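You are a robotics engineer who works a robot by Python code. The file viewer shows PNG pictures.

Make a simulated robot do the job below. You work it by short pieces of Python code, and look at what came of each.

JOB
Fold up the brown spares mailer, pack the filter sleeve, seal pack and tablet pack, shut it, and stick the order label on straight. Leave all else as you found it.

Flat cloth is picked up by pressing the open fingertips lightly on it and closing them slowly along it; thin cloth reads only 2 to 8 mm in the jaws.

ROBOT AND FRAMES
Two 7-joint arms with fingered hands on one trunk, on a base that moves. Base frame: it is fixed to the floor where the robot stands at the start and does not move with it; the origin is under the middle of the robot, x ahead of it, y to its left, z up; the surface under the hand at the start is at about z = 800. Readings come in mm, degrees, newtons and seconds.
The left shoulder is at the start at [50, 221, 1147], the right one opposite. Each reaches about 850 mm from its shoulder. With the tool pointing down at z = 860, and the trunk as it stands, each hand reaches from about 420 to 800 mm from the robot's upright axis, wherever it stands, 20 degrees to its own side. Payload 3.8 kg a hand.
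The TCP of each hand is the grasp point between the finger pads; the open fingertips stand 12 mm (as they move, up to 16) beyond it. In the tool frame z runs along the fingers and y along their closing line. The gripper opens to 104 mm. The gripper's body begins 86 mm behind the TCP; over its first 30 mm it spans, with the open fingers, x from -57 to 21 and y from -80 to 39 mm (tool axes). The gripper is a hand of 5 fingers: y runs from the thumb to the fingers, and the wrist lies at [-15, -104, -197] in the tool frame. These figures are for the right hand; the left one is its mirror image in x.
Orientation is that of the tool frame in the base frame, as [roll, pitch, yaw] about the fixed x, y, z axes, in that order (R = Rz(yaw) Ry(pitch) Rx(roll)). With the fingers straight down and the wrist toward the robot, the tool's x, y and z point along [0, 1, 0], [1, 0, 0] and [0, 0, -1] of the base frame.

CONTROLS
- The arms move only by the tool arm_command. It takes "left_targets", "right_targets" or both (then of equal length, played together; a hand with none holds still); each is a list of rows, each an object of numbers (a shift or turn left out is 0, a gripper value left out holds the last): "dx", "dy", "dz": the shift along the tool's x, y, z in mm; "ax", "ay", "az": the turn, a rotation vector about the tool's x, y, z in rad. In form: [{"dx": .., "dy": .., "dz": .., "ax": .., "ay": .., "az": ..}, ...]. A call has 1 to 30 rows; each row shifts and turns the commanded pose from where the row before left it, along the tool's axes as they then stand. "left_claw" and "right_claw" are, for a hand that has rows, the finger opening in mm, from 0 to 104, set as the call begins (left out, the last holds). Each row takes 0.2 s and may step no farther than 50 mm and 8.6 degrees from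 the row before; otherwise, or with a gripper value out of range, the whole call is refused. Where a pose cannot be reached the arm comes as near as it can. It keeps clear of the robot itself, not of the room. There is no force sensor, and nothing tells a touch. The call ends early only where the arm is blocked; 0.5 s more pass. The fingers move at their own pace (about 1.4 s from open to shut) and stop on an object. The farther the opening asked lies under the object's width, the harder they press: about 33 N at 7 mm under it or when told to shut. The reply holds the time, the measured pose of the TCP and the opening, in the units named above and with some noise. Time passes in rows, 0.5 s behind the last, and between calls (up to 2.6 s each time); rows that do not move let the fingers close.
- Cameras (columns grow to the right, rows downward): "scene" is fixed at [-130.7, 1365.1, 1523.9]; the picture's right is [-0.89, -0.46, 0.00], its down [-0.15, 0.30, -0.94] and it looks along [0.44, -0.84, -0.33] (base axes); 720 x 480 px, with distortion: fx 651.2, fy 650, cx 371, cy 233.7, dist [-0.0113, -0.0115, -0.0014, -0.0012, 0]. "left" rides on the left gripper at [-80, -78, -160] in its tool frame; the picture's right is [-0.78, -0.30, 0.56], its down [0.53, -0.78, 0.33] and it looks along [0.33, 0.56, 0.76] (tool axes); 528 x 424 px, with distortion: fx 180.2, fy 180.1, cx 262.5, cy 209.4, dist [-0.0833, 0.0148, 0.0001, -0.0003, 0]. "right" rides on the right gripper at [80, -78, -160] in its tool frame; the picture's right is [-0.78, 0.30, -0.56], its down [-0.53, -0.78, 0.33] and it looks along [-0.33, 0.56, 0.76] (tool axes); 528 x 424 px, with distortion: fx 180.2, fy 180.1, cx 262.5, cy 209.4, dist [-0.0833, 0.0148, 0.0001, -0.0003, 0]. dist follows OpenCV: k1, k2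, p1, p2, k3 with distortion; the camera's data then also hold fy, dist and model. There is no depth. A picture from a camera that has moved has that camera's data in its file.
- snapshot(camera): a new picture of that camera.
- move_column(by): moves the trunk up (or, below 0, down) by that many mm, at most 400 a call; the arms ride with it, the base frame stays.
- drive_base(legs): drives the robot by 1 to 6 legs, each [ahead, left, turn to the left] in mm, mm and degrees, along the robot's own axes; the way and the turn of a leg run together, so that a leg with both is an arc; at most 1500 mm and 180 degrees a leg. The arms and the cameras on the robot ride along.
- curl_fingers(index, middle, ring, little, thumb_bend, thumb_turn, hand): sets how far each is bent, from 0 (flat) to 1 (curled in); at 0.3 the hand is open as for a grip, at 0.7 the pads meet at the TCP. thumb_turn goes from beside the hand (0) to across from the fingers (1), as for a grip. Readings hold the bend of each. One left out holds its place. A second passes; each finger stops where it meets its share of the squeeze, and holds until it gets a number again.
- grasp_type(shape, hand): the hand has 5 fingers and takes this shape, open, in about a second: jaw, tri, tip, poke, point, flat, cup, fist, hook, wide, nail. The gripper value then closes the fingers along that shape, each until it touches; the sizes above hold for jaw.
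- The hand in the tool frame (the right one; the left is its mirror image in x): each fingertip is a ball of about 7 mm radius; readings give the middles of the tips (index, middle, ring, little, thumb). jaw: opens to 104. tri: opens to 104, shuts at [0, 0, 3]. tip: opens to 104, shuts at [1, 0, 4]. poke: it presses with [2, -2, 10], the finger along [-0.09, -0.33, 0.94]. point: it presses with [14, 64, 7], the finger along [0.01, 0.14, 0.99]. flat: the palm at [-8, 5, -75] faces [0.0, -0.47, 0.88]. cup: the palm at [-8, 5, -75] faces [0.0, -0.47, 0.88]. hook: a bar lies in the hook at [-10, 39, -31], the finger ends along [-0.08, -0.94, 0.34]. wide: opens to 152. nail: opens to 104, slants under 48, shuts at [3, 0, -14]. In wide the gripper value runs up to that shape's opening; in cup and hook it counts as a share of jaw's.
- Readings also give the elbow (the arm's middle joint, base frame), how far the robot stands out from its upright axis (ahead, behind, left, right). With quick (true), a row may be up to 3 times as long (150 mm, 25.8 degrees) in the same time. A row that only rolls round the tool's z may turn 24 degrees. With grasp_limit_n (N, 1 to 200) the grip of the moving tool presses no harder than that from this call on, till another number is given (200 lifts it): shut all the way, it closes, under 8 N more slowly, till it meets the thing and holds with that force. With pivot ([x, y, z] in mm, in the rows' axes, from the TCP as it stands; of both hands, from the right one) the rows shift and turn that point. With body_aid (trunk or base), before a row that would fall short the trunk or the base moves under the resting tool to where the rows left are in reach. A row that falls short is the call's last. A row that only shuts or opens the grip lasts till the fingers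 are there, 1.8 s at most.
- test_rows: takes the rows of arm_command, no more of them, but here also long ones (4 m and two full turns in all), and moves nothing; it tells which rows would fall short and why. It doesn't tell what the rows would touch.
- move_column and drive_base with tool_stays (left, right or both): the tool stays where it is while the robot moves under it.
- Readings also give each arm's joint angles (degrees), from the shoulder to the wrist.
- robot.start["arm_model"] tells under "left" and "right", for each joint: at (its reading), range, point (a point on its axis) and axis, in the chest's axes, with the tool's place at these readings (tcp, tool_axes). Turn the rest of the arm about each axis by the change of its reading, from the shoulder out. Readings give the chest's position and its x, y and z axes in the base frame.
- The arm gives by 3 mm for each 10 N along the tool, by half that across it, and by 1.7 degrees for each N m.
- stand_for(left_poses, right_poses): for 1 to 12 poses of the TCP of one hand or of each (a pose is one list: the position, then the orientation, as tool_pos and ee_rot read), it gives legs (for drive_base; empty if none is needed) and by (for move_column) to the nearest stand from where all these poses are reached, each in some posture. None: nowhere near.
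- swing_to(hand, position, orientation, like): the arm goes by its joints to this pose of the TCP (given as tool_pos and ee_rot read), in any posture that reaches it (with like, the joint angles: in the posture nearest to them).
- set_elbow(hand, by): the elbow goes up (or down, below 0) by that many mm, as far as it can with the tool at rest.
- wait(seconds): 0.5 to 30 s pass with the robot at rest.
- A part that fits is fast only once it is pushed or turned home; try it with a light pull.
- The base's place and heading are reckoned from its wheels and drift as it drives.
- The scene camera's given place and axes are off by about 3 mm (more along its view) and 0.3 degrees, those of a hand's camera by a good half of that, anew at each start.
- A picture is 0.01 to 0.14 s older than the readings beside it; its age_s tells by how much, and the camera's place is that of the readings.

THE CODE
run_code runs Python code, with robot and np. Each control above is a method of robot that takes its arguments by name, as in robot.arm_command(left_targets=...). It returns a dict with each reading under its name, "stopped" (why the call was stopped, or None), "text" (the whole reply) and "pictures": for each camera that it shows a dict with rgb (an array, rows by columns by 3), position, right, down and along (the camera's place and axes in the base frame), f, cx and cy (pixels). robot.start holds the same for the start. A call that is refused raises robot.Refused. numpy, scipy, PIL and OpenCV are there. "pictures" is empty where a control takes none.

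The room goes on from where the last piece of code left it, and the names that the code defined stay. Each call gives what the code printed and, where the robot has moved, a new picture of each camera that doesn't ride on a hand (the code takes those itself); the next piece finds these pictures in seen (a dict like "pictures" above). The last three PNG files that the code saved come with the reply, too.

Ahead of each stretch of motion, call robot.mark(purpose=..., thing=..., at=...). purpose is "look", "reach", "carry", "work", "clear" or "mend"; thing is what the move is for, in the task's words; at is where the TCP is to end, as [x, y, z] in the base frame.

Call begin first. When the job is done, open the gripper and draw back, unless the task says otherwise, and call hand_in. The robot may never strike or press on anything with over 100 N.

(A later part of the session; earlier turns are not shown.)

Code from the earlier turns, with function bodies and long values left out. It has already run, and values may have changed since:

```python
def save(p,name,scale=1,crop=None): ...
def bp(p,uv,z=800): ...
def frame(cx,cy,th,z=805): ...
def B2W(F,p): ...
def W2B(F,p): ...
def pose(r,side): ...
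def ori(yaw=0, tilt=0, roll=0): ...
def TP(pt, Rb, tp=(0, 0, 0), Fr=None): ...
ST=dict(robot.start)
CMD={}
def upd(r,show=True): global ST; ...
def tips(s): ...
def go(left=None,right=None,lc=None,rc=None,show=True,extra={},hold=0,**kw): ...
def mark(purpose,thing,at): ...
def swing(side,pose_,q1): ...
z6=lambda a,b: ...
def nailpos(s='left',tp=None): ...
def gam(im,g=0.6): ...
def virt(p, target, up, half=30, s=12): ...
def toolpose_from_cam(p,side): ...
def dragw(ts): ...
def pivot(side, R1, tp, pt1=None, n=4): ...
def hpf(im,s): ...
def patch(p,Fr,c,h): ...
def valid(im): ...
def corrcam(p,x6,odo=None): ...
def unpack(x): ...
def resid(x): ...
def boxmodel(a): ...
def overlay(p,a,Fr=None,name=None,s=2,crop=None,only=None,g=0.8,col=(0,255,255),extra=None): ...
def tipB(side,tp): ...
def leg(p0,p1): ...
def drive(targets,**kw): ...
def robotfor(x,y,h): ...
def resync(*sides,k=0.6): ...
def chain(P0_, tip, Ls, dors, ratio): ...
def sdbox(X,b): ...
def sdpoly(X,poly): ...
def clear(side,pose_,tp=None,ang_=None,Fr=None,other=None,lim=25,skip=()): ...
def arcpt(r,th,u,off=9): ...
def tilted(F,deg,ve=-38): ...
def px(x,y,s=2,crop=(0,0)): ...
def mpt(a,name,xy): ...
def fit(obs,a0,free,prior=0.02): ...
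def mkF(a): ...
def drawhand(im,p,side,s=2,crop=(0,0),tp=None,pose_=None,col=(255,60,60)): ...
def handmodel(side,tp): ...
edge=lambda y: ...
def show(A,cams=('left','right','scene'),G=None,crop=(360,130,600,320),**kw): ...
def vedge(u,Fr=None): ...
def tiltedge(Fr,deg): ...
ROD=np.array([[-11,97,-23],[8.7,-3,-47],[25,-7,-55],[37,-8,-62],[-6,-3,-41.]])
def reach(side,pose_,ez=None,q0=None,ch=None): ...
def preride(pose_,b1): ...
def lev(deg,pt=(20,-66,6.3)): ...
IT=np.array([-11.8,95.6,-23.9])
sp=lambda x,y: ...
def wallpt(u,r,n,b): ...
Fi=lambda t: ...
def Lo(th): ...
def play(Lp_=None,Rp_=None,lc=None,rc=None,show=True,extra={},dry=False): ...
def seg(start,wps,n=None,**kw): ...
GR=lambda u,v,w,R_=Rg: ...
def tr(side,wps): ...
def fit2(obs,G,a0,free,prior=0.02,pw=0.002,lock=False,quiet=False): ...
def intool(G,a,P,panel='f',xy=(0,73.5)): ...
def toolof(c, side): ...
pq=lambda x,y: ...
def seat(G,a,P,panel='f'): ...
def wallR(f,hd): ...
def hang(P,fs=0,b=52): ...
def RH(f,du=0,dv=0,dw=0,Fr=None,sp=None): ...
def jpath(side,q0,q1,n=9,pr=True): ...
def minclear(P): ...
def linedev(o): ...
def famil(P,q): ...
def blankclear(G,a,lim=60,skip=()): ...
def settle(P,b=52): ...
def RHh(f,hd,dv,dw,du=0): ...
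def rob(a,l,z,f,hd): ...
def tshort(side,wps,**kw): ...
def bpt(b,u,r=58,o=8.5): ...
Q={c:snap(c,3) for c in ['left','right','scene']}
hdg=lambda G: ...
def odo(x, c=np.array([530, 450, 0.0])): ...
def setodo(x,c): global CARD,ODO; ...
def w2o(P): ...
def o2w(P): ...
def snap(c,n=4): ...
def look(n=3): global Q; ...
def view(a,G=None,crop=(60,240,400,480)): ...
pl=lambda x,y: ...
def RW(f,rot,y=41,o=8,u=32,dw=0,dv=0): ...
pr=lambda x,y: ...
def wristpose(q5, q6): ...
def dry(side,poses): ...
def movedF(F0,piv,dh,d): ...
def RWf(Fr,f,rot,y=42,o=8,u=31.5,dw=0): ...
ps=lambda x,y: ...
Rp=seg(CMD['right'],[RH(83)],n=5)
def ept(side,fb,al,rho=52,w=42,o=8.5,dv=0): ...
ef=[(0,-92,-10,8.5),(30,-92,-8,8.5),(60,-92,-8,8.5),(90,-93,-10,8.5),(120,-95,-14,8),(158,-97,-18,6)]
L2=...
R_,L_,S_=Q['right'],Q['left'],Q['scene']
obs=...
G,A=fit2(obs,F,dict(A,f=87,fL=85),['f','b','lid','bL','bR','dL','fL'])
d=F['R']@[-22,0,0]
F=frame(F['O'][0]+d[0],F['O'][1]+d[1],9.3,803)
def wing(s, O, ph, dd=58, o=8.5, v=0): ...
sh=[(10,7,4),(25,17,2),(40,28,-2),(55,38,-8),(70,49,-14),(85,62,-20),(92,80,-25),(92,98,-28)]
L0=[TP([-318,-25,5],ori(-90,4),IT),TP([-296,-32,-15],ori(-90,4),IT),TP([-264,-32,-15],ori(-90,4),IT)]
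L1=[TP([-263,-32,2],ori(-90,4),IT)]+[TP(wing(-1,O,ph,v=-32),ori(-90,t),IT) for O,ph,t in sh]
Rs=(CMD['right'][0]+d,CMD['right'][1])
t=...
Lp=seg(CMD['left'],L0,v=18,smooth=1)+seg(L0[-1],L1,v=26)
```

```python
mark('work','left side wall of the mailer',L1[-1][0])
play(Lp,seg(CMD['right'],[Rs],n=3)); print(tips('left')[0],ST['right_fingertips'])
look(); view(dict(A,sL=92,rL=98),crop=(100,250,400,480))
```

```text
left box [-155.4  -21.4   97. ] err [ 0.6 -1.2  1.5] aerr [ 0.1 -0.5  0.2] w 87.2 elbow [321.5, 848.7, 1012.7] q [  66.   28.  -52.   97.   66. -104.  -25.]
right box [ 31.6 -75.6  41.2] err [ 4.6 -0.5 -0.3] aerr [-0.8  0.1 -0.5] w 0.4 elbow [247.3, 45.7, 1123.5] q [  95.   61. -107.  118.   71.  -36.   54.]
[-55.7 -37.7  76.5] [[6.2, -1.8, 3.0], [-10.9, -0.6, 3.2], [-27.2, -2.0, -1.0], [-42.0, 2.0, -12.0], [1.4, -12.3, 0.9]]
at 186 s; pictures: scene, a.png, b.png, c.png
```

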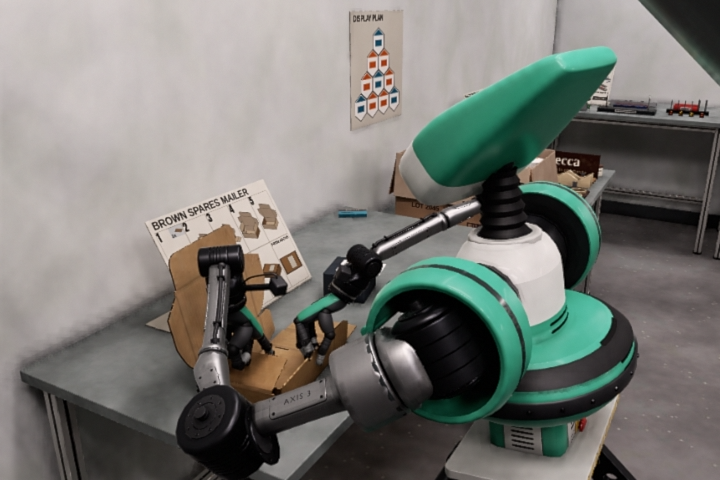

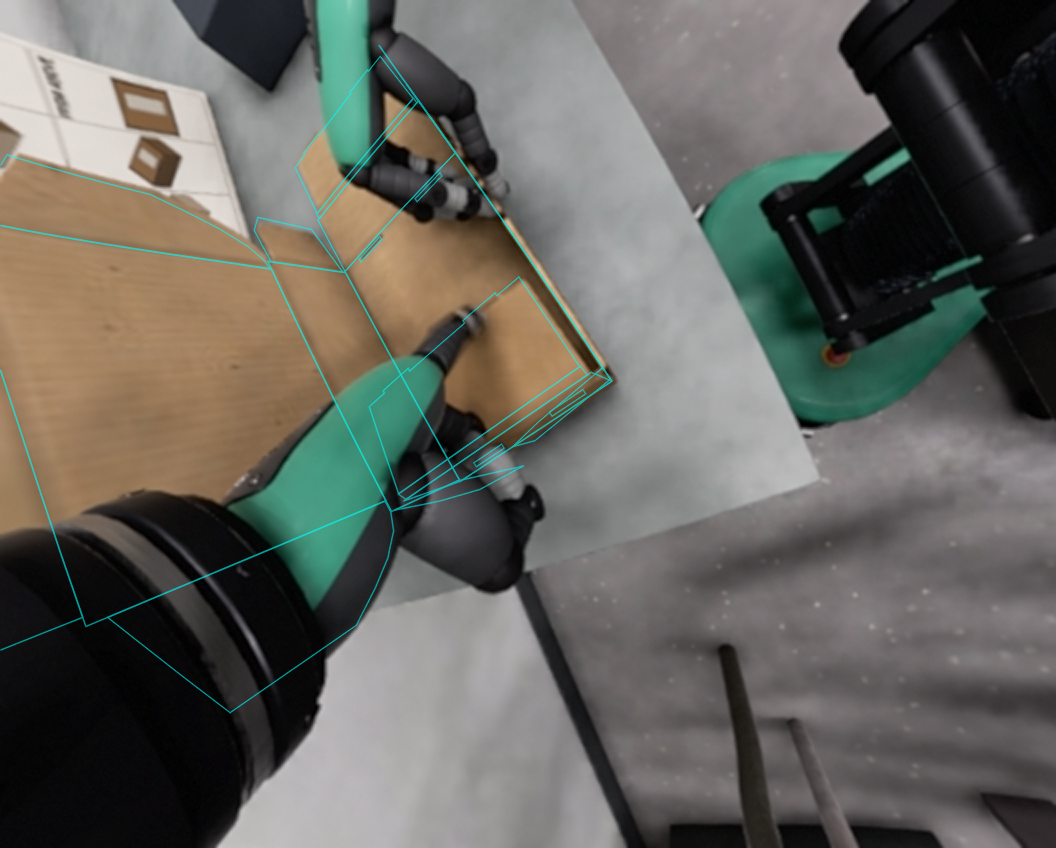

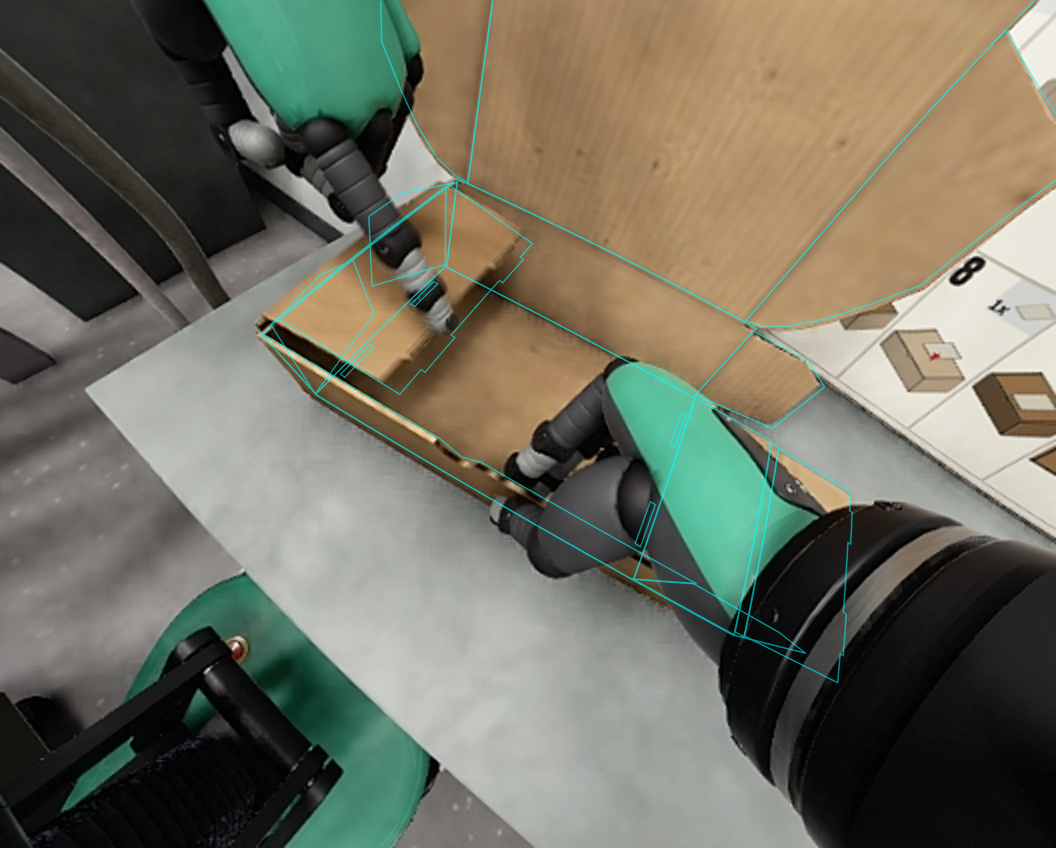

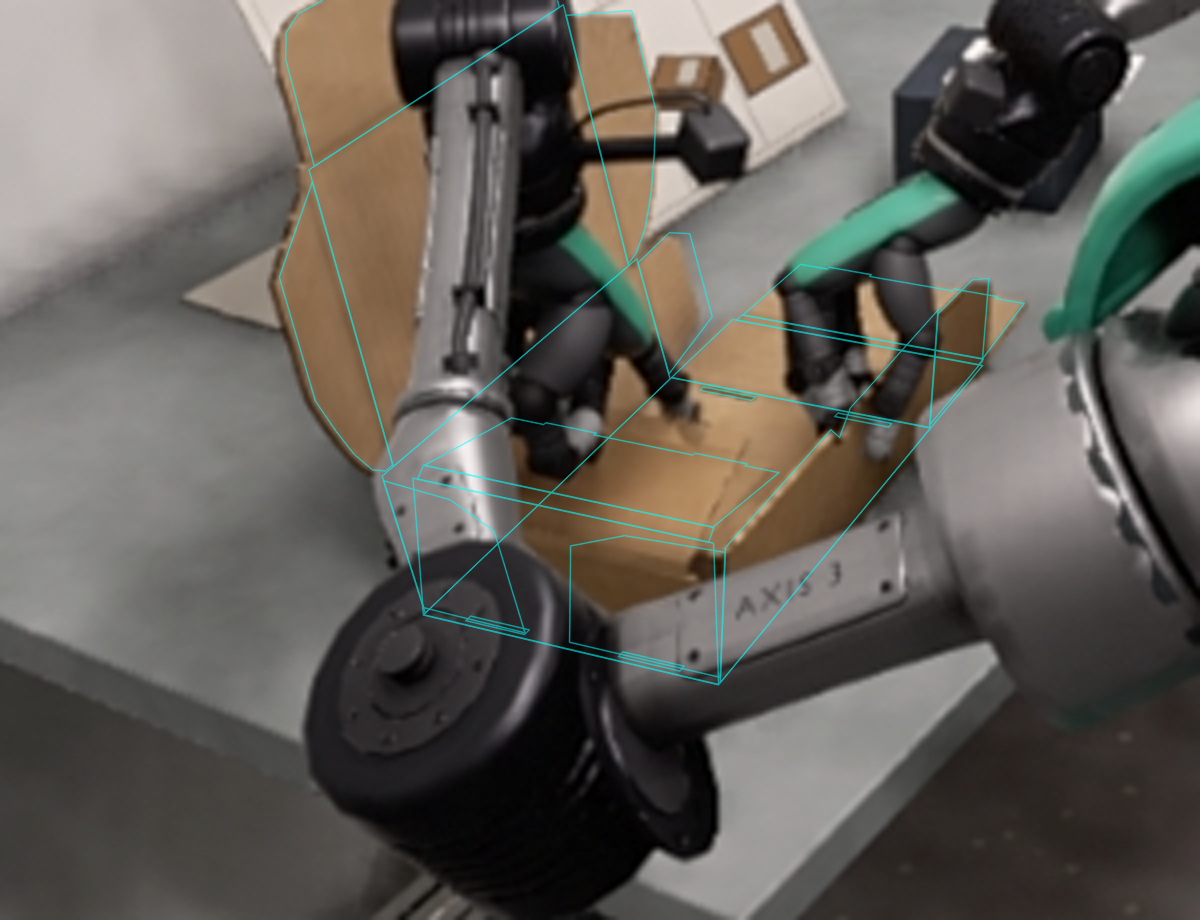

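```python
look(6); R_,L_,S_=Q['right'],Q['left'],Q['scene']
save(gam(R_['rgb'],0.7),'a.png',7,(110,70,290,230)); save(gam(L_['rgb'],0.7),'b.png',7,(190,80,340,250)); save(gam(S_['rgb'],0.7),'c.png',9,(210,310,340,420))
```

```text
at 186 s; pictures: a.png, b.png, c.png
```

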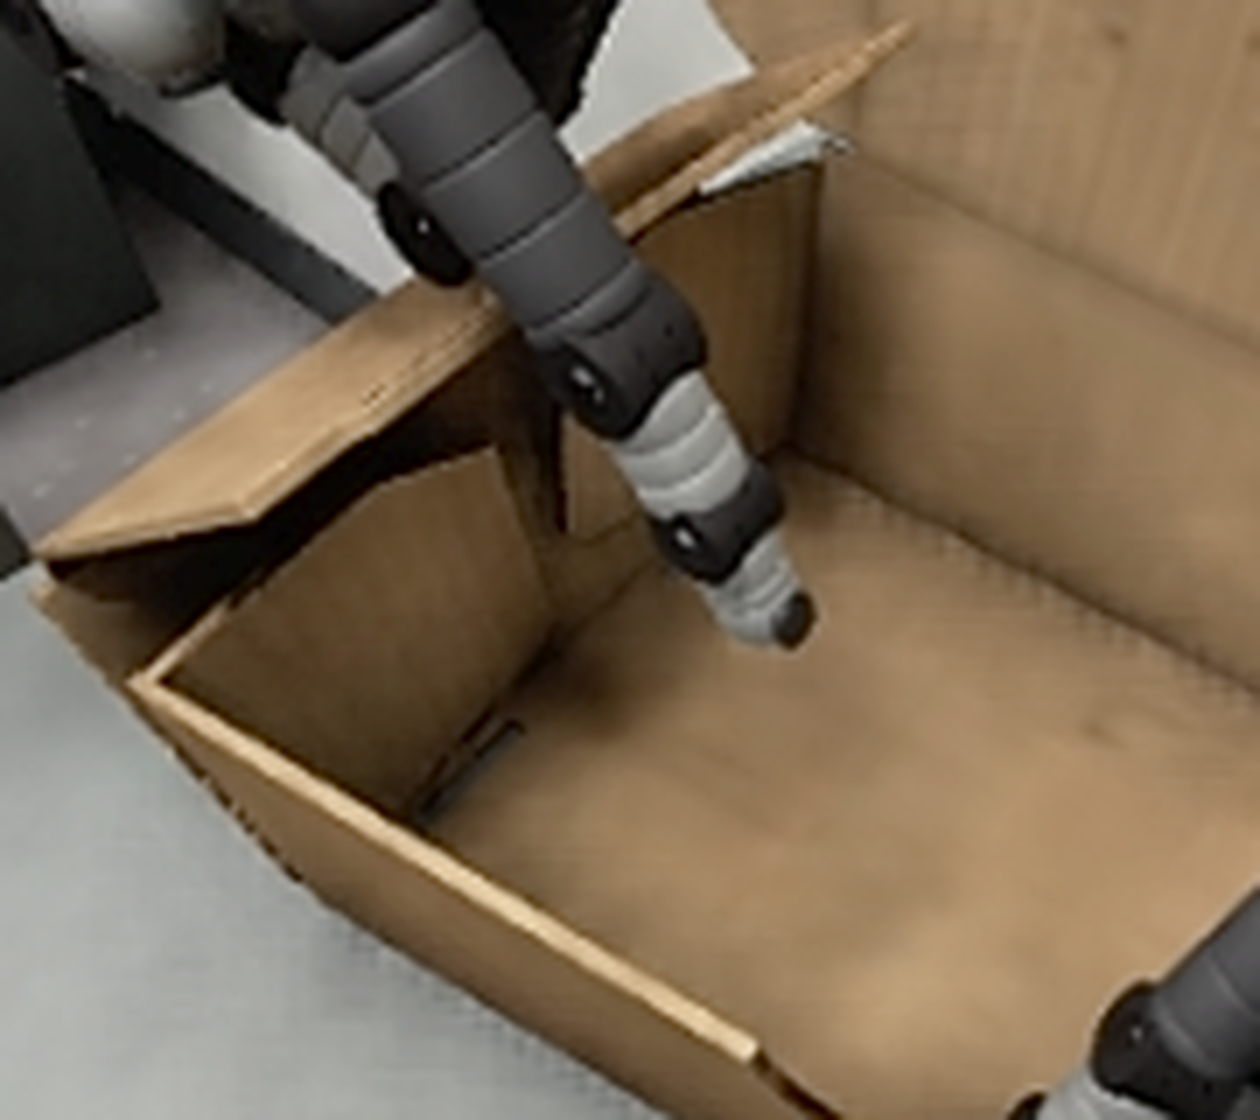

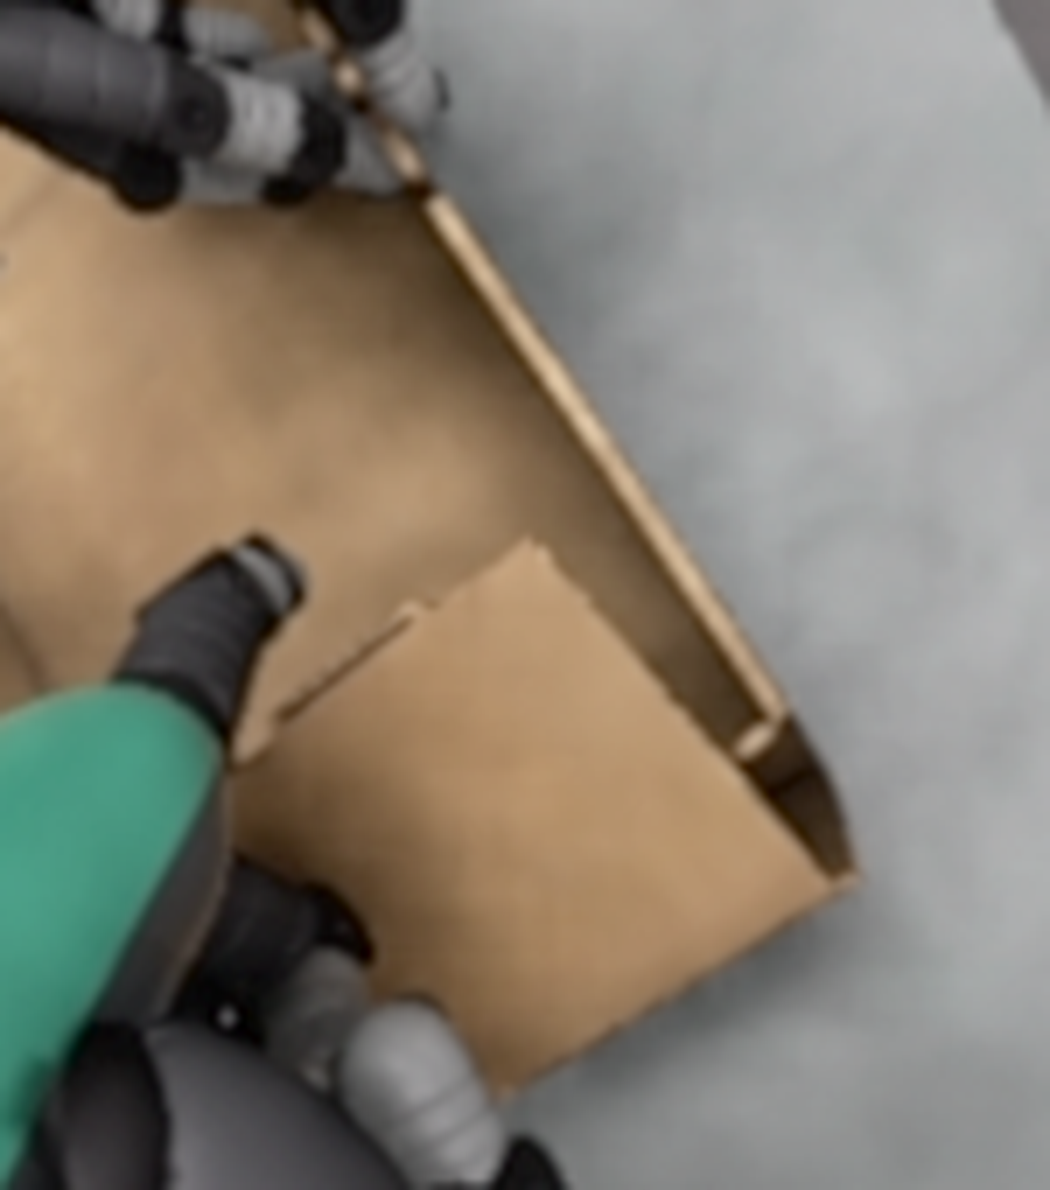

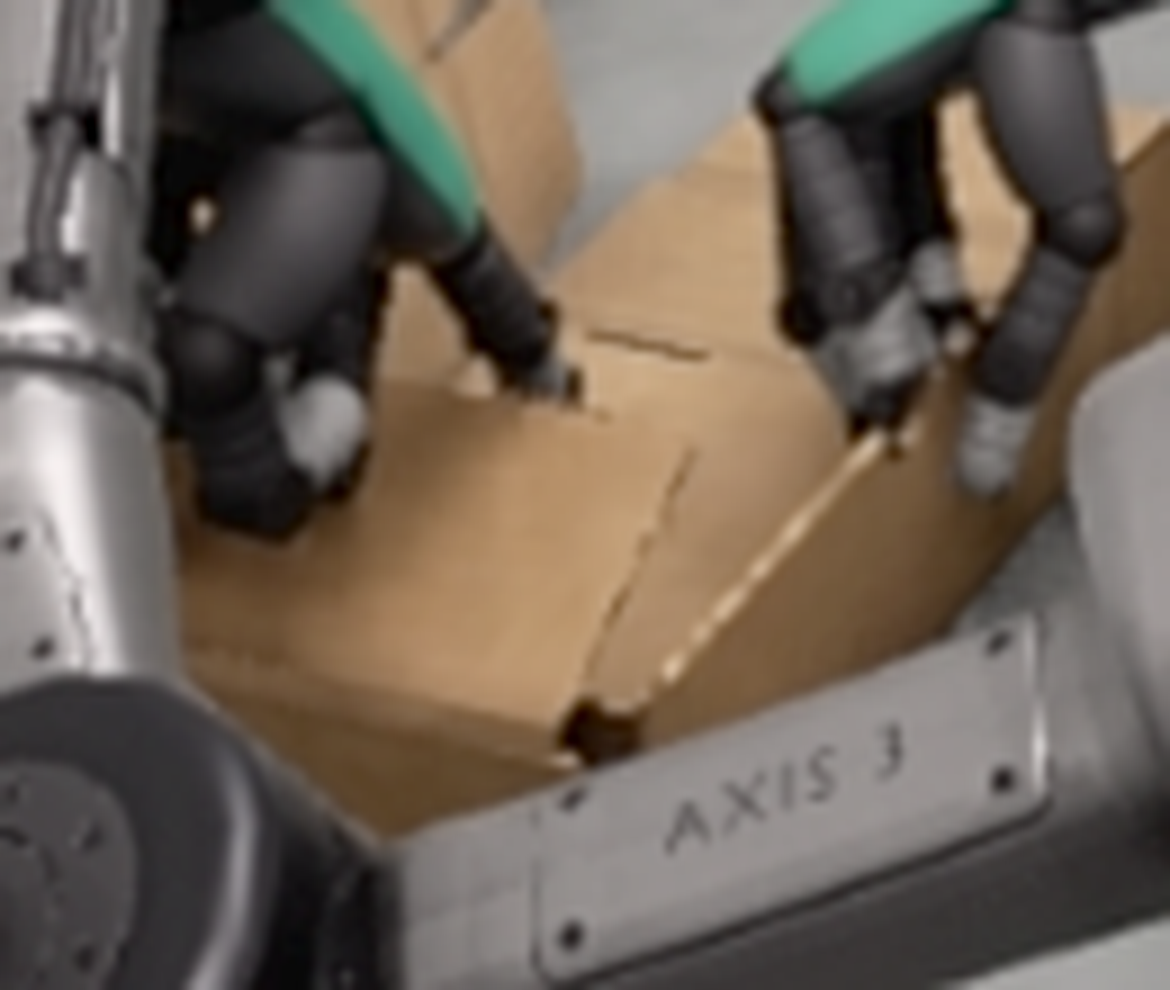

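```python
def SW(s,a,w,tilt,v,Fr=None,yaw=0): return TP([s*(121.5-a),v,w],ori(90*s+yaw,tilt),Fr=Fr)
Lw=[SW(-1,-50,128,-5,-20),SW(-1,-85,122,20,-19),SW(-1,-120,102,40,-18)]
print(tshort('left',Lw))
go(left=Lw,wv=8,smooth=1,show=False)
upd(robot.grasp_type(shape='jaw',hand='left'))
look(4); R_,L_,S_=Q['right'],Q['left'],Q['scene']
overlay(R_,dict(A,sL=50,rL=50),F,'a.png',4,(50,40,340,260)); overlay(L_,dict(A,sL=50,rL=50),F,'b.png'); overlay(S_,dict(A,sL=50,rL=50),F,'c.png',5,(120,270,370,480));
```

```text
12: every row is in reach
left box [-243.3  -17.2  100.8] err [-1.8  0.8 -1.2] aerr [-0.2 -0.2  0.1] w 96.6 elbow [158.9, 926.3, 934.0] q [ 20.  42.  -4.  97. 116. -77. -72.]
right box [ 31.6 -75.5  41.1] err [ 4.6 -0.4 -0.4] aerr [-1.   0.1 -0.5] w 0.4 elbow [247.3, 45.7, 1123.5] q [  95.   61. -106.  118.   71.  -36.   54.]
at 190 s; pictures: scene, a.png, b.png, c.png
```

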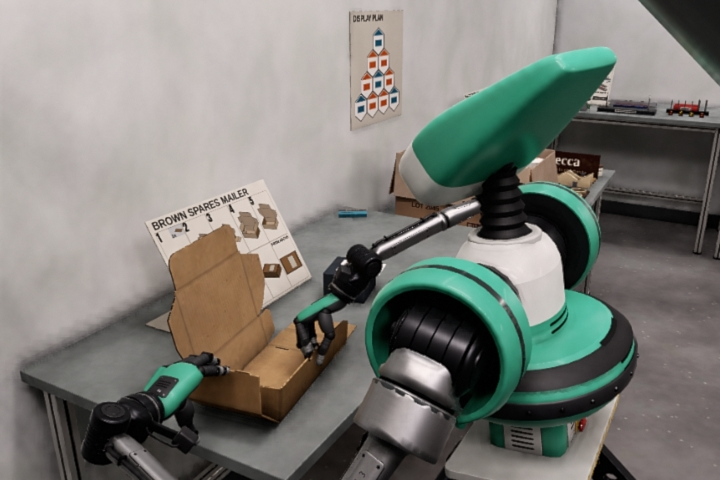

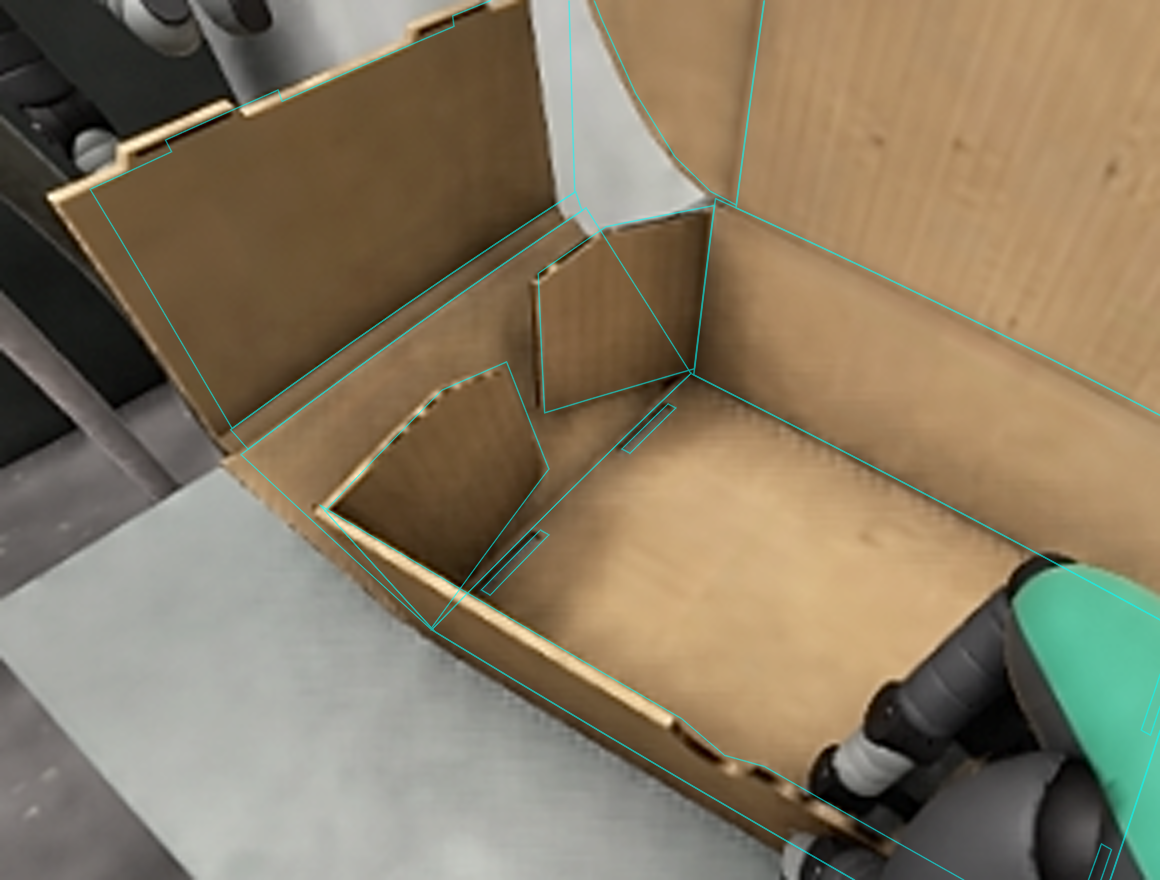

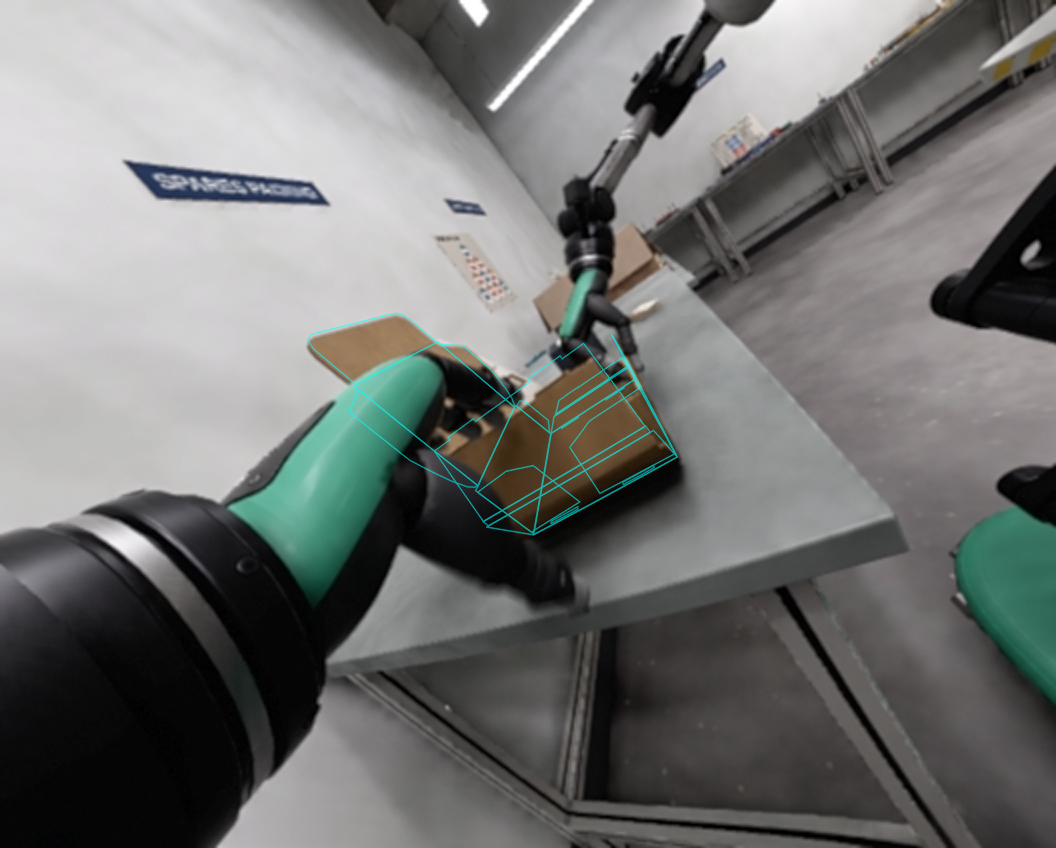

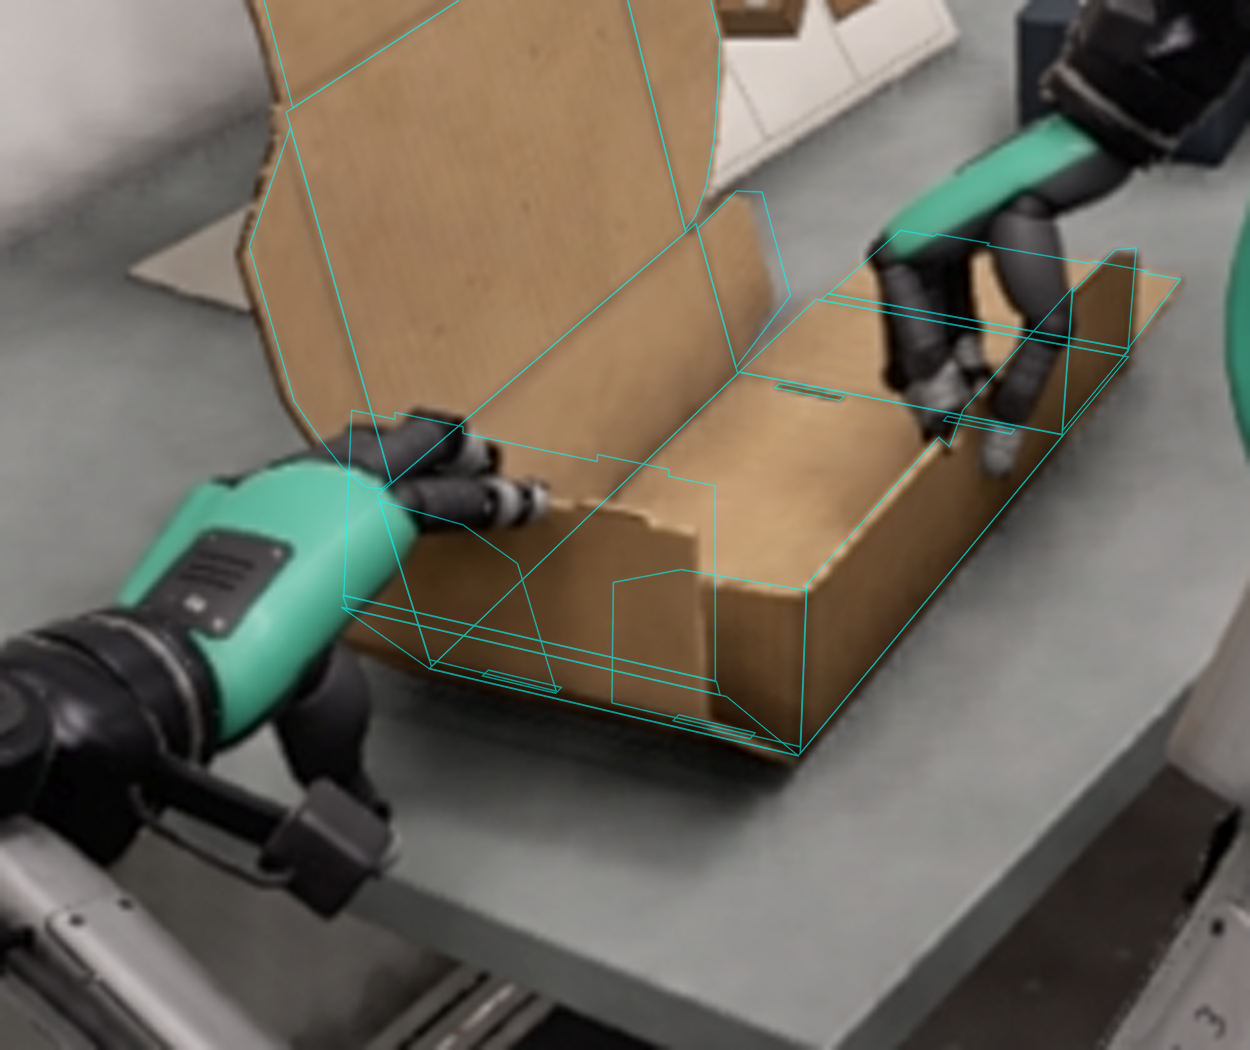

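```python
resync('left')
ph2=[(-118,92,40),(-97,84,40),(-70,90,40),(-34,97,38),(-2.5,88,35),(14,75,29),(18,65,17),(18.5,56,5)]
Lw=[SW(-1,a,w,t,-18) for a,w,t in ph2]
Lp=[CMD['left']]*2+seg(CMD['left'],Lw,v=22,wv=6); print(len(Lp),dry('left',Lp))
play(Lp,None,lc=45); print(tips('left').round(1),ST['right_fingertips'])
look(4); R_,L_,S_=Q['right'],Q['left'],Q['scene']
a_=dict(A,sL=90,rL=125)
overlay(R_,a_,F,'a.png',5,(80,40,300,240)); overlay(L_,a_,F,'b.png',4,(140,100,400,340)); overlay(S_,a_,F,'c.png',5,(120,270,370,480));
```

```text
14 every row is in reach
left box [-100.8  -19.    70.5] err [ 2.2 -1.  14.5] aerr [ 0.8 -1.7  0.3] w 45.2 elbow [269.1, 873.1, 954.7] q [ 47.  32. -38. 101.  76. -76. -38.]
right box [ 30.4 -78.5  41.4] err [ 3.5 -3.4 -0.1] aerr [-0.3  0.1 -0.2] w 0.4 elbow [250.4, 45.6, 1124.1] q [  95.   62. -107.  118.   70.  -36.   54.]
[[ -70.7  -25.3   70.2]
 [ -73.8   -8.4   73.2]
 [ -71.     8.8   74.3]
 [ -70.5   24.3   87.1]
 [-131.6  -19.1   63.7]] [[6.2, -1.8, 3.0], [-9.9, -0.6, 3.5], [-27.5, -2.0, -0.4], [-42.0, 2.0, -12.0], [1.4, -12.3, 0.9]]
at 194 s; pictures: scene, a.png, b.png, c.png
```

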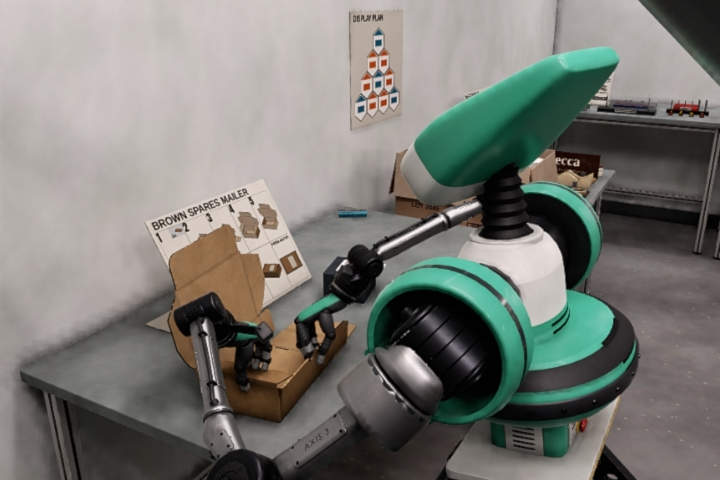

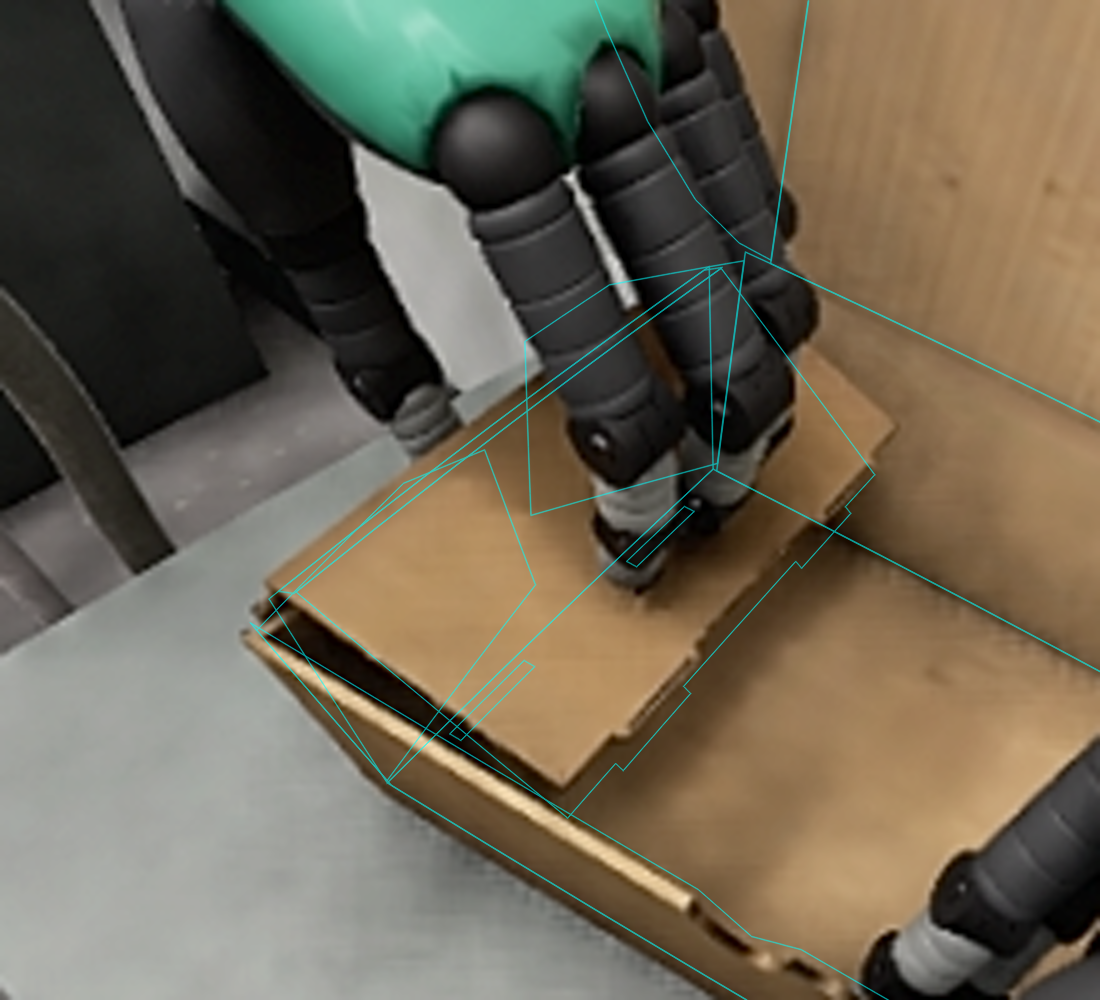

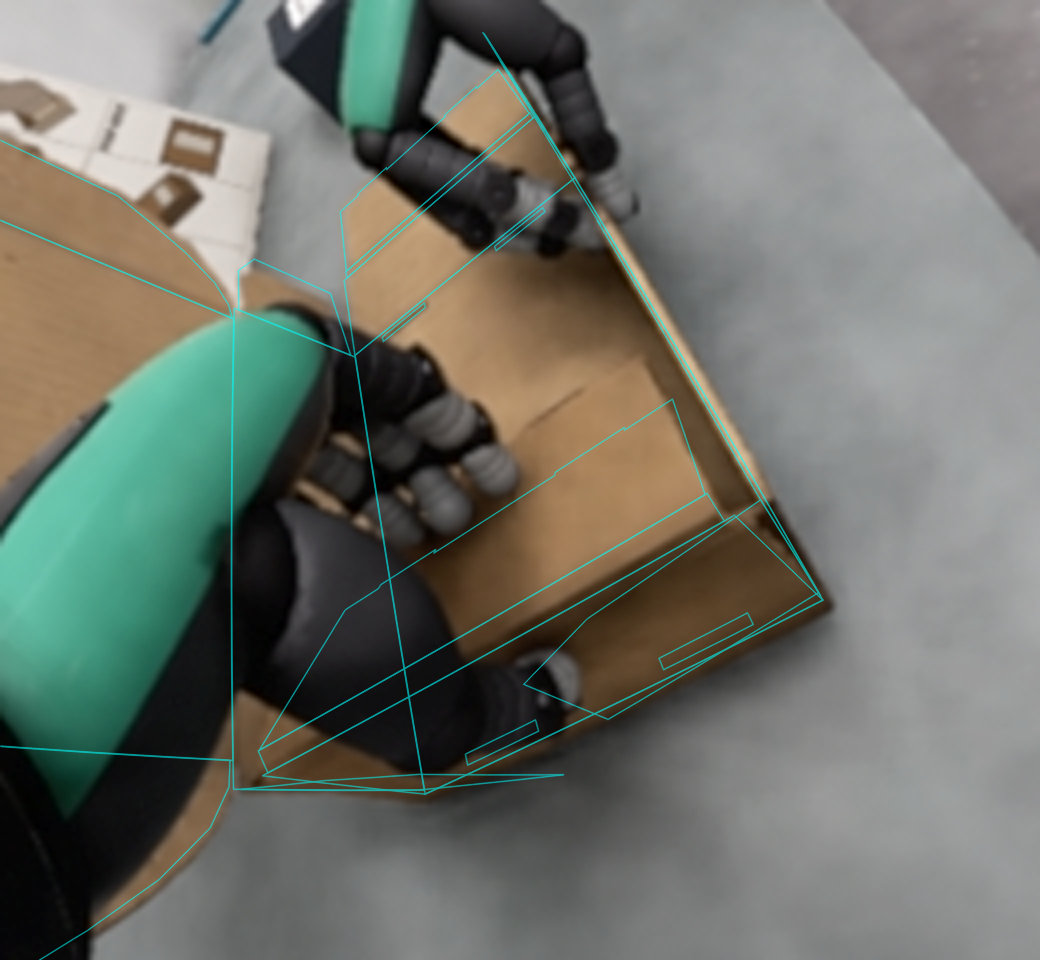

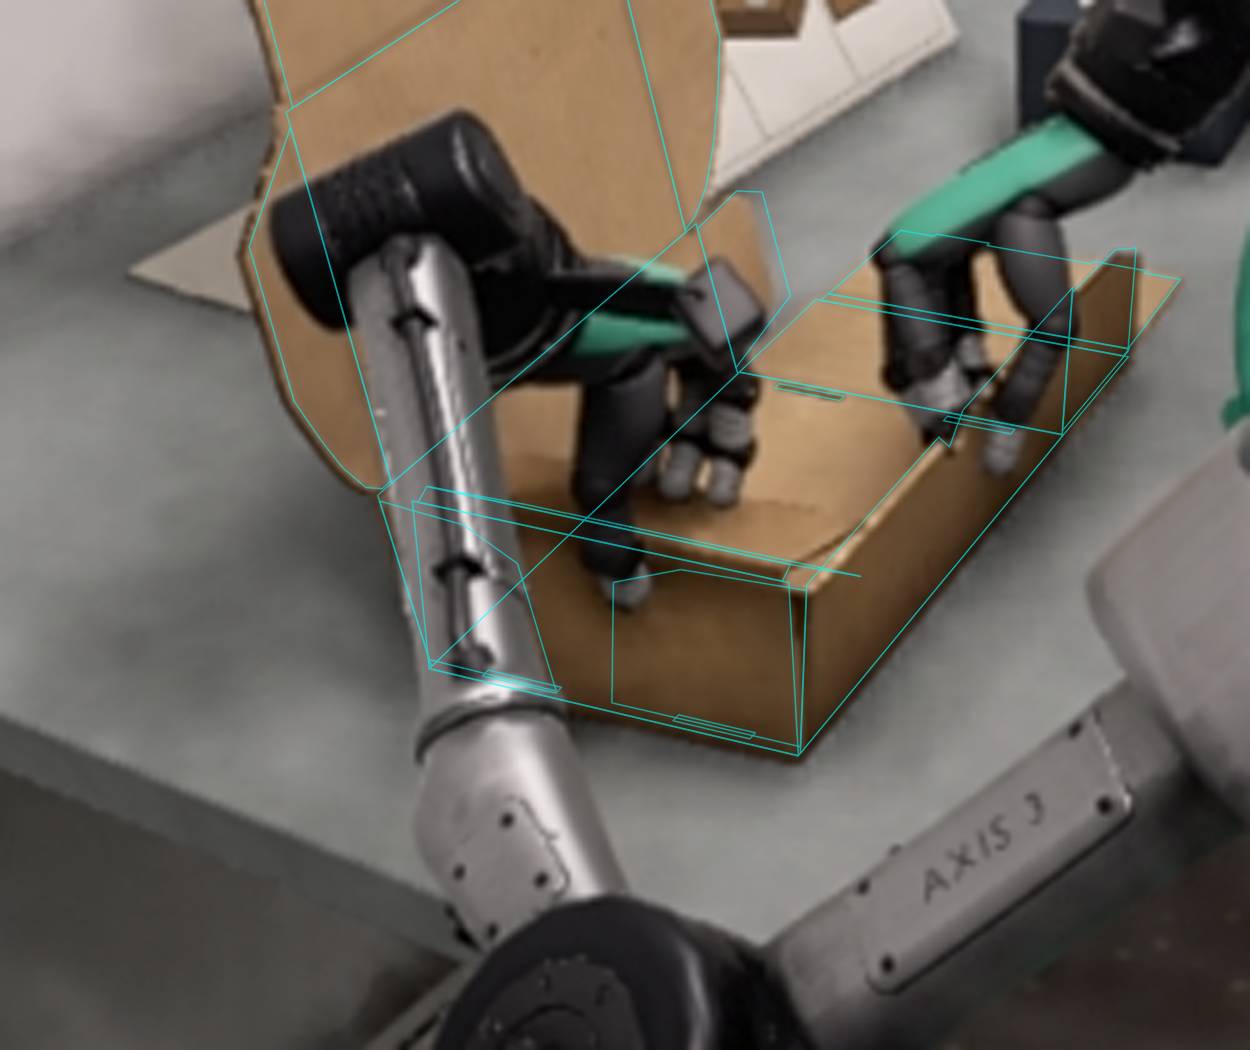

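```python
look(10); R_,L_,S_=Q['right'],Q['left'],Q['scene']
save(gam(R_['rgb'],0.4),'a.png',9,(120,85,270,215)); save(gam(L_['rgb'],0.45),'b.png',8,(220,170,360,310)); save(gam(S_['rgb'],0.5),'c.png',10,(195,340,310,430))
```

```text
at 194 s; pictures: a.png, b.png, c.png
```

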